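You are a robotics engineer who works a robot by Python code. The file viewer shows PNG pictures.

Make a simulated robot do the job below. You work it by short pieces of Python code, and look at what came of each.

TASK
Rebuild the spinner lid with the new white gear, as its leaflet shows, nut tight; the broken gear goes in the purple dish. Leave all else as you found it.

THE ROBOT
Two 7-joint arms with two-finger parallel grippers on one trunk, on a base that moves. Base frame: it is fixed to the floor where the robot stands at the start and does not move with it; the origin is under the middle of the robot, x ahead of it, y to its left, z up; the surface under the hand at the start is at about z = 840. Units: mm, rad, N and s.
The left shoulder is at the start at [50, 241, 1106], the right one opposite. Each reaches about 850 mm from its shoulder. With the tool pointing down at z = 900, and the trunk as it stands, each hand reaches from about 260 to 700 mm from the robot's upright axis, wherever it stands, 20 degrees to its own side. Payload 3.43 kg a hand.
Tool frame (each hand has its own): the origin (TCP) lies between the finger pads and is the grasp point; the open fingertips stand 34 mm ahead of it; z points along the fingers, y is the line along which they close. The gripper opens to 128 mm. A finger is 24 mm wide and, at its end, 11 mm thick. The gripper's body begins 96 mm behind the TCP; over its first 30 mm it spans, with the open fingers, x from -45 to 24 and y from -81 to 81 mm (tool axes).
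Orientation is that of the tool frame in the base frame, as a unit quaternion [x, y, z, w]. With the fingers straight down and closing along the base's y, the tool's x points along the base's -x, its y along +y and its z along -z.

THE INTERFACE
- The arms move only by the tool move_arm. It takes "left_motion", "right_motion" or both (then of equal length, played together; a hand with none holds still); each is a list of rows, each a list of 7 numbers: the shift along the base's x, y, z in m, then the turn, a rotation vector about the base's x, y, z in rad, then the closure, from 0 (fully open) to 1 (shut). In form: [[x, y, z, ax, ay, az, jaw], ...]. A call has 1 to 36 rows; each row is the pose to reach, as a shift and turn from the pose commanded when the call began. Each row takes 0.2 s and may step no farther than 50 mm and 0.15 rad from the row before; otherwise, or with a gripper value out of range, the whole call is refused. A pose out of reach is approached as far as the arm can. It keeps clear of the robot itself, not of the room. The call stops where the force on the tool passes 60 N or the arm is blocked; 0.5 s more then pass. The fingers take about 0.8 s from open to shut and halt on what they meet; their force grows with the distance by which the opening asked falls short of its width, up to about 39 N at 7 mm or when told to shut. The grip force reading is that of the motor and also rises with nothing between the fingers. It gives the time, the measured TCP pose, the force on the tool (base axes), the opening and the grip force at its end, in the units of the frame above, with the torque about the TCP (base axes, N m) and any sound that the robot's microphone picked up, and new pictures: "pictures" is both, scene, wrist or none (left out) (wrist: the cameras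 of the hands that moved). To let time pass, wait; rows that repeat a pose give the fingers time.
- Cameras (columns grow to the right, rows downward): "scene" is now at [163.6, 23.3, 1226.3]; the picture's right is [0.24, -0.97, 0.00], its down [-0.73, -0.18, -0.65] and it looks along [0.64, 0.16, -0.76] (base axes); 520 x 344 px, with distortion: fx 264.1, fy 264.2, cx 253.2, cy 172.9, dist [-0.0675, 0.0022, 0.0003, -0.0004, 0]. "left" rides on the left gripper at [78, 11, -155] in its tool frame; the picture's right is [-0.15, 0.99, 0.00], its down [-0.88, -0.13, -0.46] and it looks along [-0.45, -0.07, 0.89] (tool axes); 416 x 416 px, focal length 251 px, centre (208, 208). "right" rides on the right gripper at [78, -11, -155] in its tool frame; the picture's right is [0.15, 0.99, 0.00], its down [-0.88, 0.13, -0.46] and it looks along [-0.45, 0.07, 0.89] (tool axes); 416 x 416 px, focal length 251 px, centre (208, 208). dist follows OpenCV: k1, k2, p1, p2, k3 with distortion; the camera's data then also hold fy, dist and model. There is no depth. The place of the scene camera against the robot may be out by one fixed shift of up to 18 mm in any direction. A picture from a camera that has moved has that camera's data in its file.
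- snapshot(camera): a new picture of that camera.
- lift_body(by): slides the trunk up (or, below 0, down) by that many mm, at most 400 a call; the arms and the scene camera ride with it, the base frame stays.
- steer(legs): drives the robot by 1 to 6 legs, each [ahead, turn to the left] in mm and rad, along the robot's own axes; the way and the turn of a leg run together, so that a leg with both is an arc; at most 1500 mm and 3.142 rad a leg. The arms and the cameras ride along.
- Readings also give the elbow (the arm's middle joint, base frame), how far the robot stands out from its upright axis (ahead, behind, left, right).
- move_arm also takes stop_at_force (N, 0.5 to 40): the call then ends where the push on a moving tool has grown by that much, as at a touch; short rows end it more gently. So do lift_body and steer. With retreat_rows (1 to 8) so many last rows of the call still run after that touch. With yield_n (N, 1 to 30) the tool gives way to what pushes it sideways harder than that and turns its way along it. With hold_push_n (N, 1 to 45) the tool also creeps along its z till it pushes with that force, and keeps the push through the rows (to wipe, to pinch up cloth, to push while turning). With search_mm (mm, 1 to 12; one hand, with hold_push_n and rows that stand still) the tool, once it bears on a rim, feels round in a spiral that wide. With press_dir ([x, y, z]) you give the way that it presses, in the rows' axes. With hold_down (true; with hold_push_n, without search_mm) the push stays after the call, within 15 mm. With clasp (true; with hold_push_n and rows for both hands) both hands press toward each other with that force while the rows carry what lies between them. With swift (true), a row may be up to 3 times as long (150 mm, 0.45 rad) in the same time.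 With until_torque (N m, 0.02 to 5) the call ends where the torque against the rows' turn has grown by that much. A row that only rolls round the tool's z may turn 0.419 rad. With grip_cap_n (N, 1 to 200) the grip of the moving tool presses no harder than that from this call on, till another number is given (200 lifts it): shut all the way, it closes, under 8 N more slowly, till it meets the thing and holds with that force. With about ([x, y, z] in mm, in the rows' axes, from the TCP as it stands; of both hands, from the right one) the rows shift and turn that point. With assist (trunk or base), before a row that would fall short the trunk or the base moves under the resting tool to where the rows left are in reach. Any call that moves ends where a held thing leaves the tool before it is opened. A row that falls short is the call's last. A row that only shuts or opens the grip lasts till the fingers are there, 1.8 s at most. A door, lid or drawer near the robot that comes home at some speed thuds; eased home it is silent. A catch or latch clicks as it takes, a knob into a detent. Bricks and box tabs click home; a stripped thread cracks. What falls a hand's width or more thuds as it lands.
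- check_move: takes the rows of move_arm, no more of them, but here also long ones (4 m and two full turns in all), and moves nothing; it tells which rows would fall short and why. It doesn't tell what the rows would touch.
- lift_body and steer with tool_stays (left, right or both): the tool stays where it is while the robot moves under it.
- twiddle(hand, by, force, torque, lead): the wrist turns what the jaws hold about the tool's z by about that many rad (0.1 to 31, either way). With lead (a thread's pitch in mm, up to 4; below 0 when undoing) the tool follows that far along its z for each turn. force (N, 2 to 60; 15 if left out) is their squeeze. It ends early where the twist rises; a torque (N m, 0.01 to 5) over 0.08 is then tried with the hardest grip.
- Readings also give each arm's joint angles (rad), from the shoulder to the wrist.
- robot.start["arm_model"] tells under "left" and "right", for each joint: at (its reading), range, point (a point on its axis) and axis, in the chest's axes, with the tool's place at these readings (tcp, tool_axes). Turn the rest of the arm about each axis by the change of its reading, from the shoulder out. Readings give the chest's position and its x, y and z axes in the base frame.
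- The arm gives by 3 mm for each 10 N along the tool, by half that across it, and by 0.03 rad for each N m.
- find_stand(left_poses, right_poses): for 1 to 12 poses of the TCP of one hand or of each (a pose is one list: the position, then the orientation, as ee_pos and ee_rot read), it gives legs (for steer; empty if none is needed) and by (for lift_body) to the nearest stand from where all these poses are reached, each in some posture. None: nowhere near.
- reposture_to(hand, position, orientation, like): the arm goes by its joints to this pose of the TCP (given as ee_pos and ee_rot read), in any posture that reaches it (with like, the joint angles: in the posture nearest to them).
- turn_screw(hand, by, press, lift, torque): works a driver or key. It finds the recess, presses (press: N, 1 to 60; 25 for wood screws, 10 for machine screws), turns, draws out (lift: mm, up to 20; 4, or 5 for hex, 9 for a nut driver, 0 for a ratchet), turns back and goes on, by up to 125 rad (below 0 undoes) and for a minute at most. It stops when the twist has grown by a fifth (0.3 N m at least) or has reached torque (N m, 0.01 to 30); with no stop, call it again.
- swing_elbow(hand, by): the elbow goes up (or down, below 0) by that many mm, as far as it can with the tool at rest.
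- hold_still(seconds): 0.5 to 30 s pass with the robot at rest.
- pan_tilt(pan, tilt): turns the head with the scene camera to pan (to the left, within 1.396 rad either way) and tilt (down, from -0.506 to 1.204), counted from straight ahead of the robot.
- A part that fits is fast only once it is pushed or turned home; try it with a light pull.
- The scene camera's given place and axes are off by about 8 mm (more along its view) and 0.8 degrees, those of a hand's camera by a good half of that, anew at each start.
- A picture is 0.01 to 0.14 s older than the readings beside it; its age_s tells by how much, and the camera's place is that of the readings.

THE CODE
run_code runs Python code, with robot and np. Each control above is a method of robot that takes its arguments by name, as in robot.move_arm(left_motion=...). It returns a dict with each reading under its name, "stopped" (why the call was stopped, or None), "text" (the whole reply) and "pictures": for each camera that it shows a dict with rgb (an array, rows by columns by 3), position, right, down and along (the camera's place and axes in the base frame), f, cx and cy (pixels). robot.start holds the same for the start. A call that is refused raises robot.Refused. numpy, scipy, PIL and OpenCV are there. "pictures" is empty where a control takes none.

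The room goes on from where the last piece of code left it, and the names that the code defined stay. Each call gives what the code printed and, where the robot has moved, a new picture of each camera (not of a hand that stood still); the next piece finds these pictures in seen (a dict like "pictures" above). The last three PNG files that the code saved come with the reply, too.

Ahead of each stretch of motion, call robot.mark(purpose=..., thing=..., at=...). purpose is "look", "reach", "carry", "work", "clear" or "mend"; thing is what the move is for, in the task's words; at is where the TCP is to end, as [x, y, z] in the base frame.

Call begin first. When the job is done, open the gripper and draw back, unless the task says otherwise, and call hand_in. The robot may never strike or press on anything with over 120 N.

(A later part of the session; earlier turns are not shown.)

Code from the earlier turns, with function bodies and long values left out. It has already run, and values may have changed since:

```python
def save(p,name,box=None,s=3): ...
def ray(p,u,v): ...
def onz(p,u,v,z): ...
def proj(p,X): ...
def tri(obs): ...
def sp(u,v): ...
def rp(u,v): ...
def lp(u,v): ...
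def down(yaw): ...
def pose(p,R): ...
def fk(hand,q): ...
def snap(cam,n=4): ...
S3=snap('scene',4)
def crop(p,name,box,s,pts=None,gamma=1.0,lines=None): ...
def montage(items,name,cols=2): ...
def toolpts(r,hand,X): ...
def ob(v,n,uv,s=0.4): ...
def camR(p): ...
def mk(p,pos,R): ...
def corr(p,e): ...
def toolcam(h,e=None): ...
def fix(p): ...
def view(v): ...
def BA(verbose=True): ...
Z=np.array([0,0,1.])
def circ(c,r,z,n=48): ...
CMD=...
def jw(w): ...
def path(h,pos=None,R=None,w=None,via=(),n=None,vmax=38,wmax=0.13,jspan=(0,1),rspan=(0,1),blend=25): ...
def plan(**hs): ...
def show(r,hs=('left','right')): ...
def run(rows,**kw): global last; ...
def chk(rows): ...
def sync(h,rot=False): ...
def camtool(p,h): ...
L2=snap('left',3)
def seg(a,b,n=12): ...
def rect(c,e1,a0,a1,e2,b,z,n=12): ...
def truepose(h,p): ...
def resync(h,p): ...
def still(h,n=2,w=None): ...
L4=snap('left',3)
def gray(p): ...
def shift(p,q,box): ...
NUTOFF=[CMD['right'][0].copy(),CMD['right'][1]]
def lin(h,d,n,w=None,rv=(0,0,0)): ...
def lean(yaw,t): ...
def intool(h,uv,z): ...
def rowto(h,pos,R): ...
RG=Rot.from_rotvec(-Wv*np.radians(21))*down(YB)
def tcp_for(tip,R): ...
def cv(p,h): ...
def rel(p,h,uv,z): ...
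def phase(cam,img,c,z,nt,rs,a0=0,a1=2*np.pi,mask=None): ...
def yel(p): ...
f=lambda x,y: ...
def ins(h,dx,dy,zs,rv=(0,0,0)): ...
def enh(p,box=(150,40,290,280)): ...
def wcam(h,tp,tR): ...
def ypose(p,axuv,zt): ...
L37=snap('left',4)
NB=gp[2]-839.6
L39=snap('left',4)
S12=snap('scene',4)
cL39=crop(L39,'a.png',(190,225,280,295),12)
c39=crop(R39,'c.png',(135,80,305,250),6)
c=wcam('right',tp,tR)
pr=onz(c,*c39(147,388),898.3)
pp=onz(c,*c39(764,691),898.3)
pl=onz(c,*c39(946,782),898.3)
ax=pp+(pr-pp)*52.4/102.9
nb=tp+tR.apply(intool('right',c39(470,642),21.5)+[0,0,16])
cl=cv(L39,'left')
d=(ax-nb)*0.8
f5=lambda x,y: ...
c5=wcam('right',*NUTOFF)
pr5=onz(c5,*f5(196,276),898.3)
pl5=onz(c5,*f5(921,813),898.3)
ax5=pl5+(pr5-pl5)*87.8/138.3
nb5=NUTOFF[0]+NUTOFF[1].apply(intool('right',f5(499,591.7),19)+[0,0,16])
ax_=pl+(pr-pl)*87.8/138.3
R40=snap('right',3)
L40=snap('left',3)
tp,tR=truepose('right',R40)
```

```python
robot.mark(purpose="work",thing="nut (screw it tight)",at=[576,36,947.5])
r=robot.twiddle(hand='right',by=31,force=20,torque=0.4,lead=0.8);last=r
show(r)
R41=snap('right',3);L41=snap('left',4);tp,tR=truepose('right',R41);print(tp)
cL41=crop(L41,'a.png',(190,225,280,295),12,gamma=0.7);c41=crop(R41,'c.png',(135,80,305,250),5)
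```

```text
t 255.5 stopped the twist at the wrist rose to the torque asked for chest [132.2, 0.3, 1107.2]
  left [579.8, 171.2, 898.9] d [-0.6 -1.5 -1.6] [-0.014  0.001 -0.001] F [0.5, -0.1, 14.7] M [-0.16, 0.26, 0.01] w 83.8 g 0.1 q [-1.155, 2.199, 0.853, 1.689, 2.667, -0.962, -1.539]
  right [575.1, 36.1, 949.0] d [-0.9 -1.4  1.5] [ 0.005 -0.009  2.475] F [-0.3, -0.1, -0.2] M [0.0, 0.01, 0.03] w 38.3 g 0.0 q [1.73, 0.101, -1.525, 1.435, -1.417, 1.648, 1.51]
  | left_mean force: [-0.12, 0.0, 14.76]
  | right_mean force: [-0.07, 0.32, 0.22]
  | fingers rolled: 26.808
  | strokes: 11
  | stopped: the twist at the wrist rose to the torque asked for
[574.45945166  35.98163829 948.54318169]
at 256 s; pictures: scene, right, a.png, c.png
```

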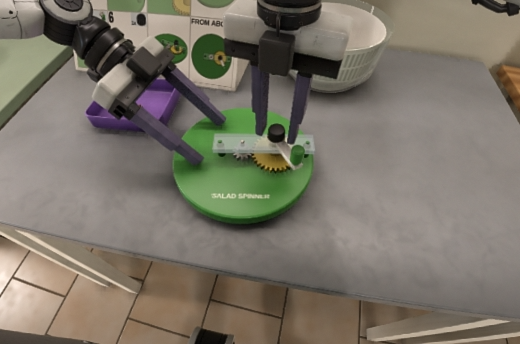

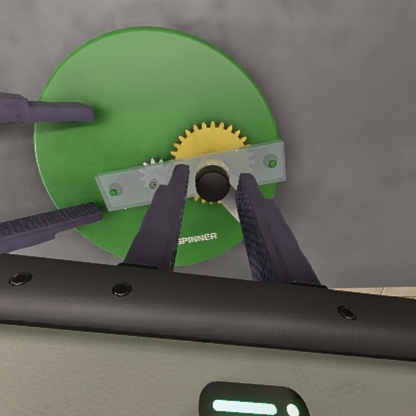

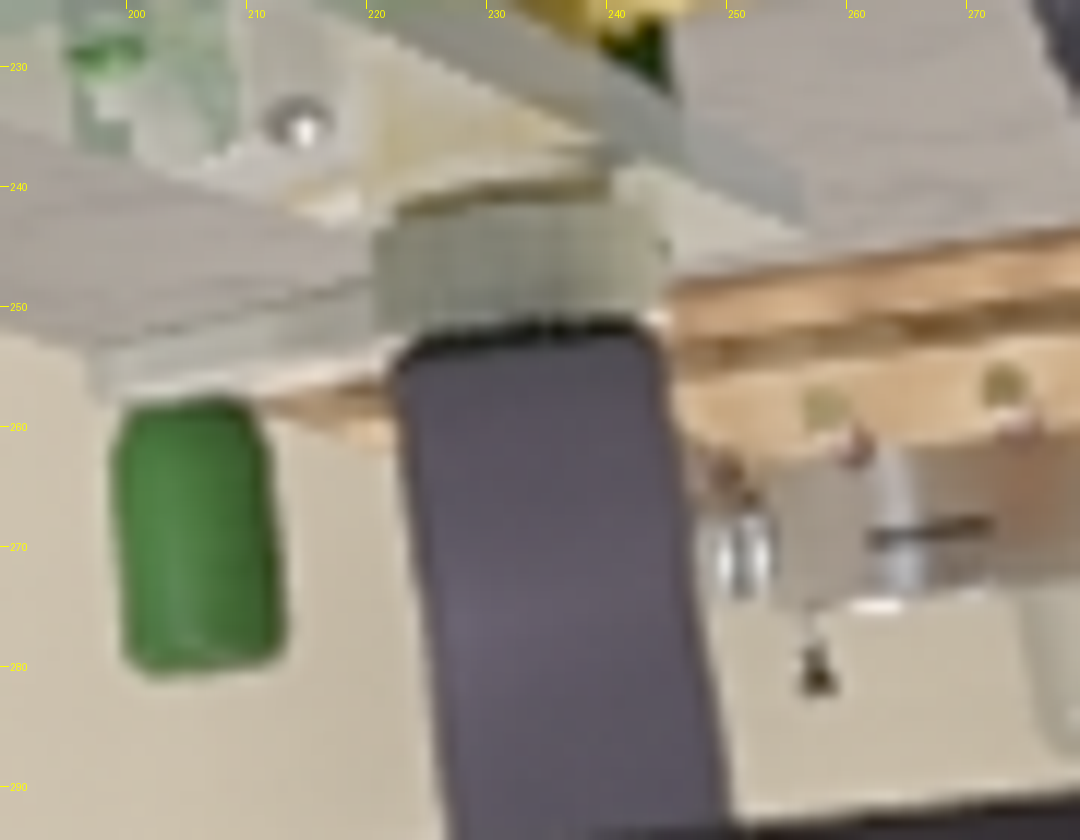

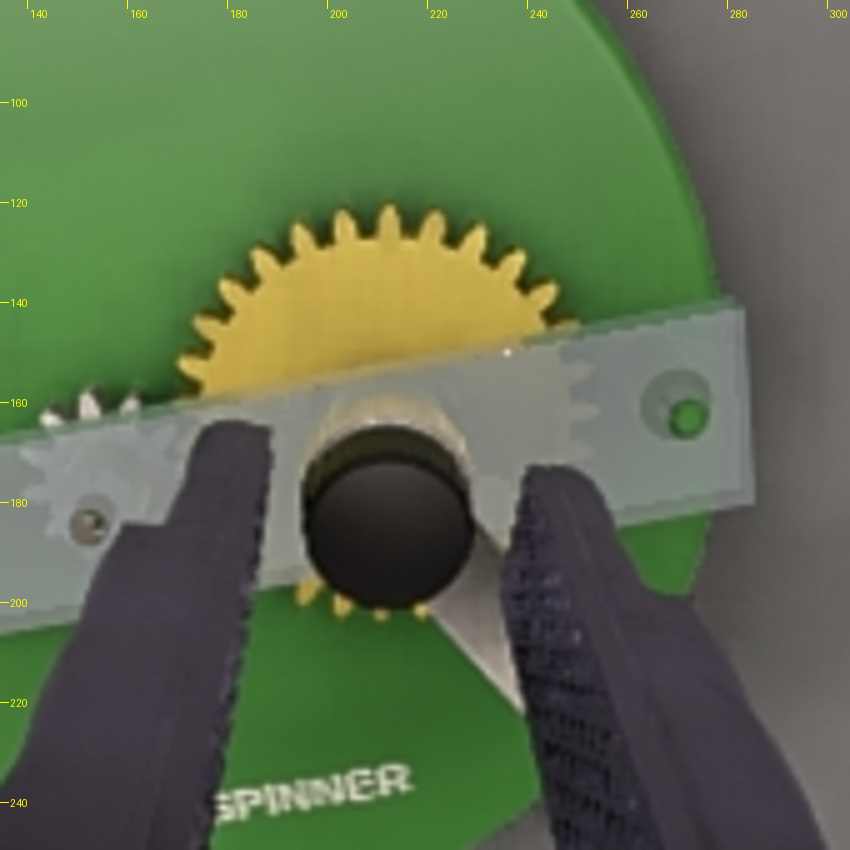

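```python
CMD['right']=[tp,tR,jw(38.3)]
robot.mark(purpose="clear",thing="nut",at=[520,-160,1030])
r=run(plan(right=dict(pos=[520,-160,1030],w=128,via=[tp+Z*70],jspan=(0.35,0.95),blend=30)))
L42=snap('left',4);S13=snap('scene',4)
cl=cv(L42,'left');cs=cv(S13,'scene')
montage([(L2,(170,170,260,280),7,None,0.7),(L42,(172,180,262,290),7,None,0.7)],'a.png')
montage([(S3,(200,105,330,180),7),(S13,(200,105,330,180),7)],'b.png',cols=1);
```

```text
t 257.9 stopped None chest [132.2, 0.1, 1107.0]
  left [579.9, 171.0, 898.9] d [-0.5 -1.7 -1.6] [-0.014  0.001 -0.001] F [-0.5, -1.3, 14.3] M [-0.2, 0.21, -0.01] w 83.8 g 0.0 q [-1.155, 2.199, 0.853, 1.689, 2.667, -0.962, -1.541]
  right [519.5, -159.8, 1029.0] d [-0.5  0.2 -1. ] [-0.001  0.001  0.002] F [0.4, -0.4, 0.1] M [0.01, 0.0, 0.01] w 128.0 g 0.1 q [1.897, 0.724, -1.436, 1.922, -1.206, 1.805, 1.424]
  | right joints allow a turn about the tool's z of: [2.094, -4.363]
at 258 s; pictures: scene, right, a.png, b.png
```

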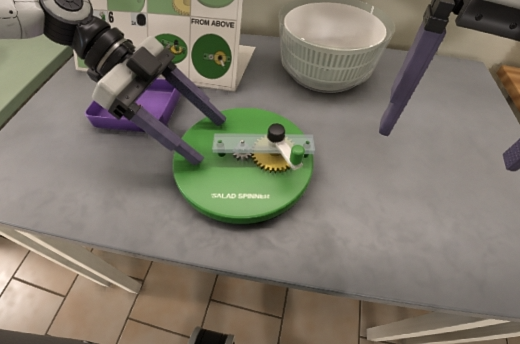

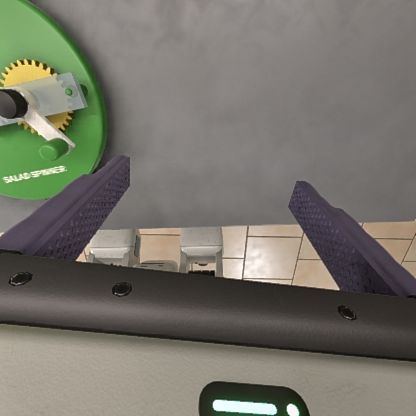

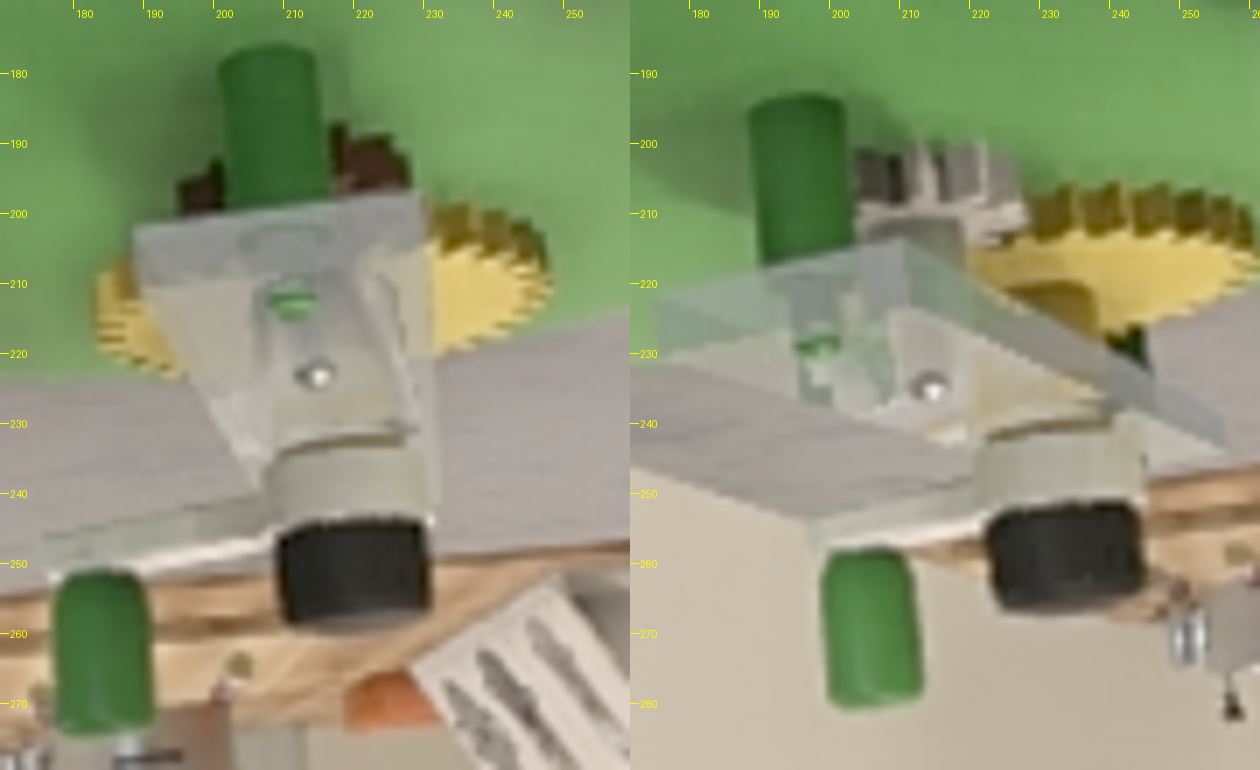

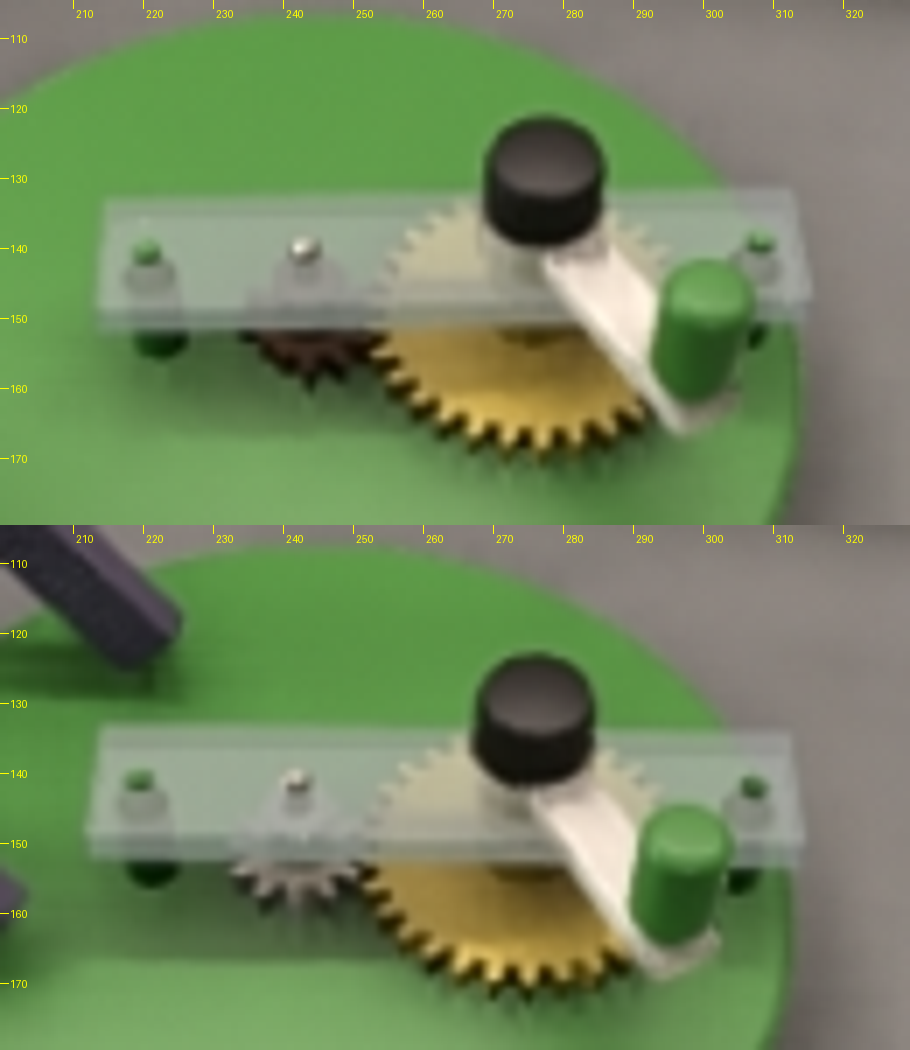

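```python
CMD['left'][0]=np.array([580,171,895.])
robot.mark(purpose="clear",thing="spinner lid",at=[560,300,1060])
rows=plan(left=dict(pos=[560,300,1060],R=RG,w=128,via=[CMD['left'][0]+Z*60],jspan=(0.3,0.9),rspan=(0.2,1),blend=30))
r=run(rows)
L43=snap('left',3);S14=snap('scene',4)
crop(L43,'a.png',(100,40,416,300),3.5)
montage([(S3,(50,0,420,240),2.6),(S14,(50,0,420,240),2.6)],'b.png',cols=1);
for nm,b in dict(dish=(82,112,172,138),bowl=(280,20,335,95),leaflet=(150,25,255,78),lid=(208,186,280,206)).items(): print(nm,shift(S3,S14,b))
```

```text
t 259.8 stopped None chest [133.8, 0.1, 1107.1]
  left [561.1, 301.1, 1054.7] d [ 1.1  1.1 -5.3] [-0.004  0.001  0.005] F [0.2, 0.6, 0.6] M [0.02, 0.01, -0.01] w 126.6 g 0.1 q [-0.45, 2.093, 0.667, 1.747, 2.344, -1.398, -0.897]
  right [520.6, -160.0, 1029.4] d [ 0.6  0.  -0.6] [-0.006  0.004  0.002] F [-0.2, 0.0, -0.6] M [0.01, 0.0, 0.02] w 128.0 g 0.0 q [1.897, 0.721, -1.436, 1.918, -1.204, 1.806, 1.424]
  | left joints allow a turn about the tool's z of: [2.269, -4.189]
dish (array([0.37, 0.44]), 0.889)
bowl (array([-0.15,  0.21]), 0.994)
leaflet (array([0.01, 0.19]), 0.999)
lid (array([-3.29,  1.24]), 0.895)
at 260 s; pictures: scene, left, a.png, b.png
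```

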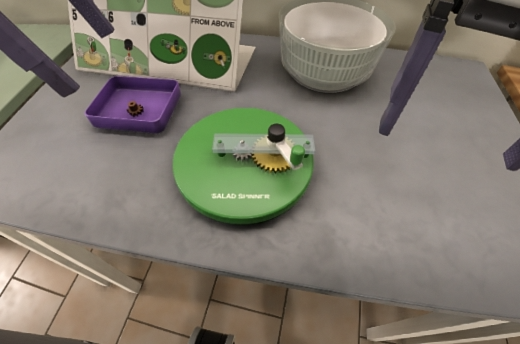

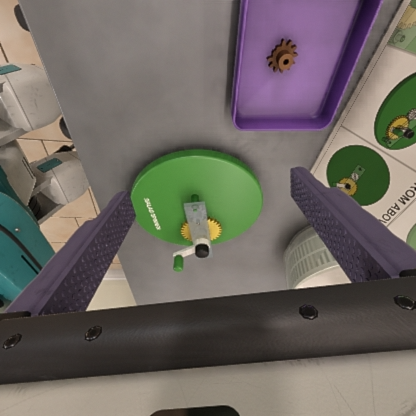

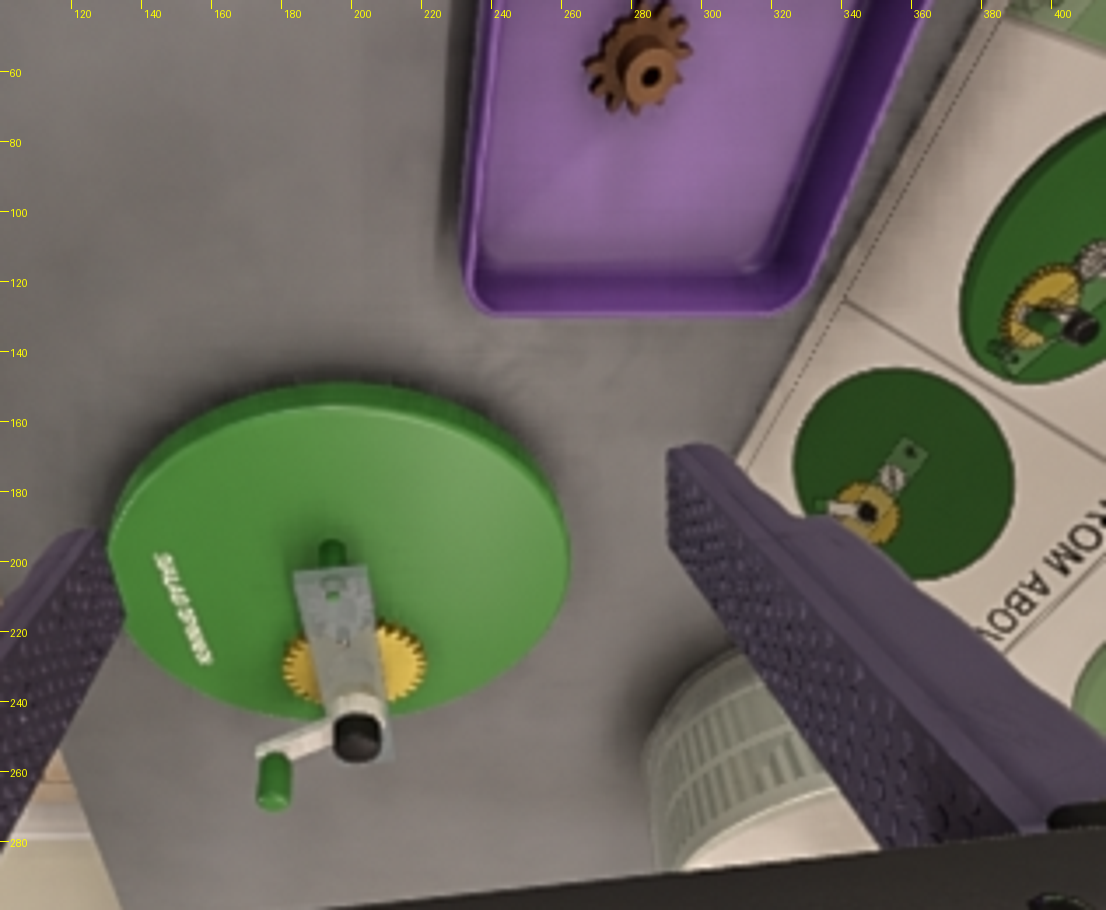

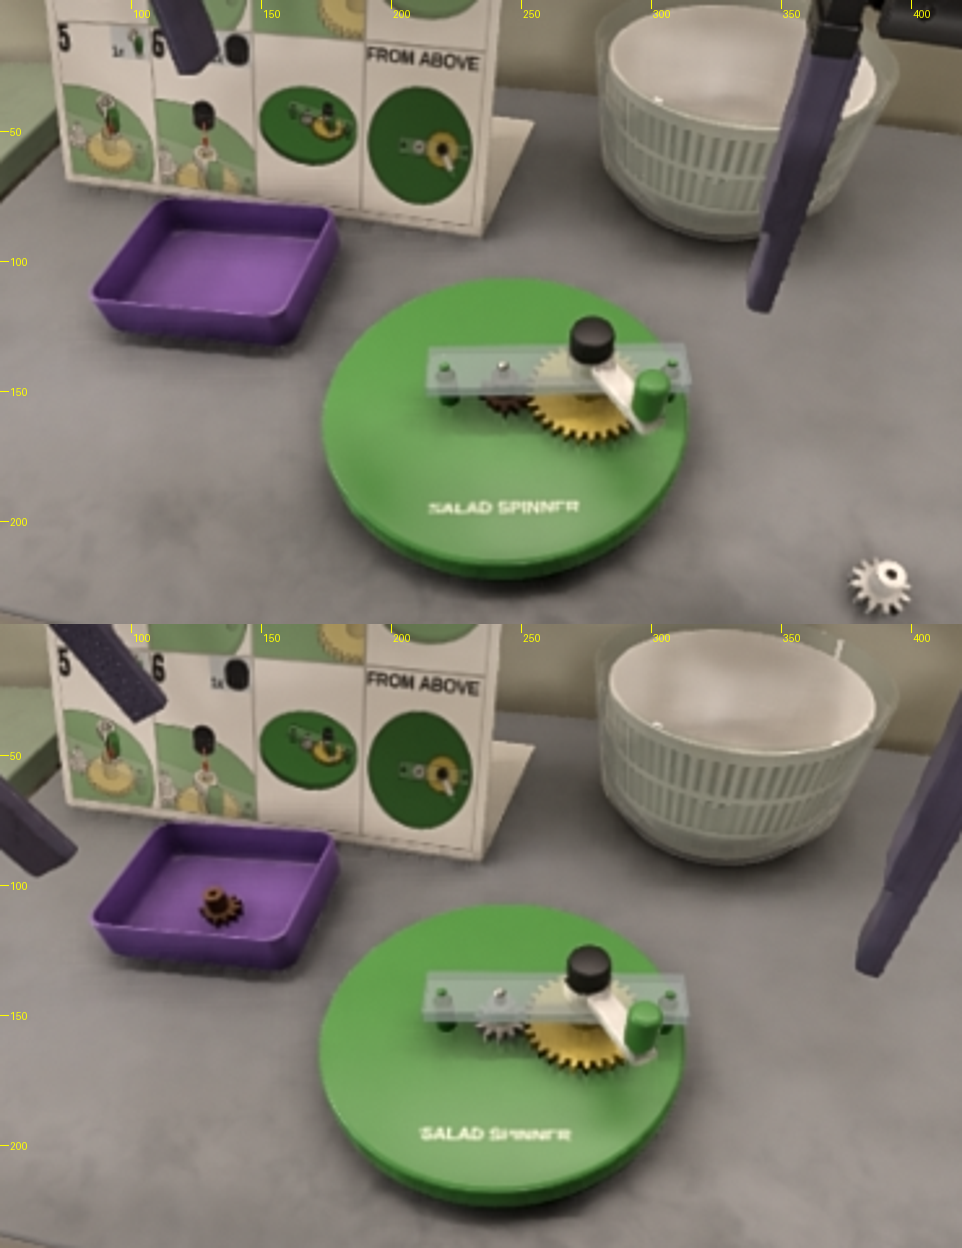

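Request:
hand_in()

```text
Handed in.
```

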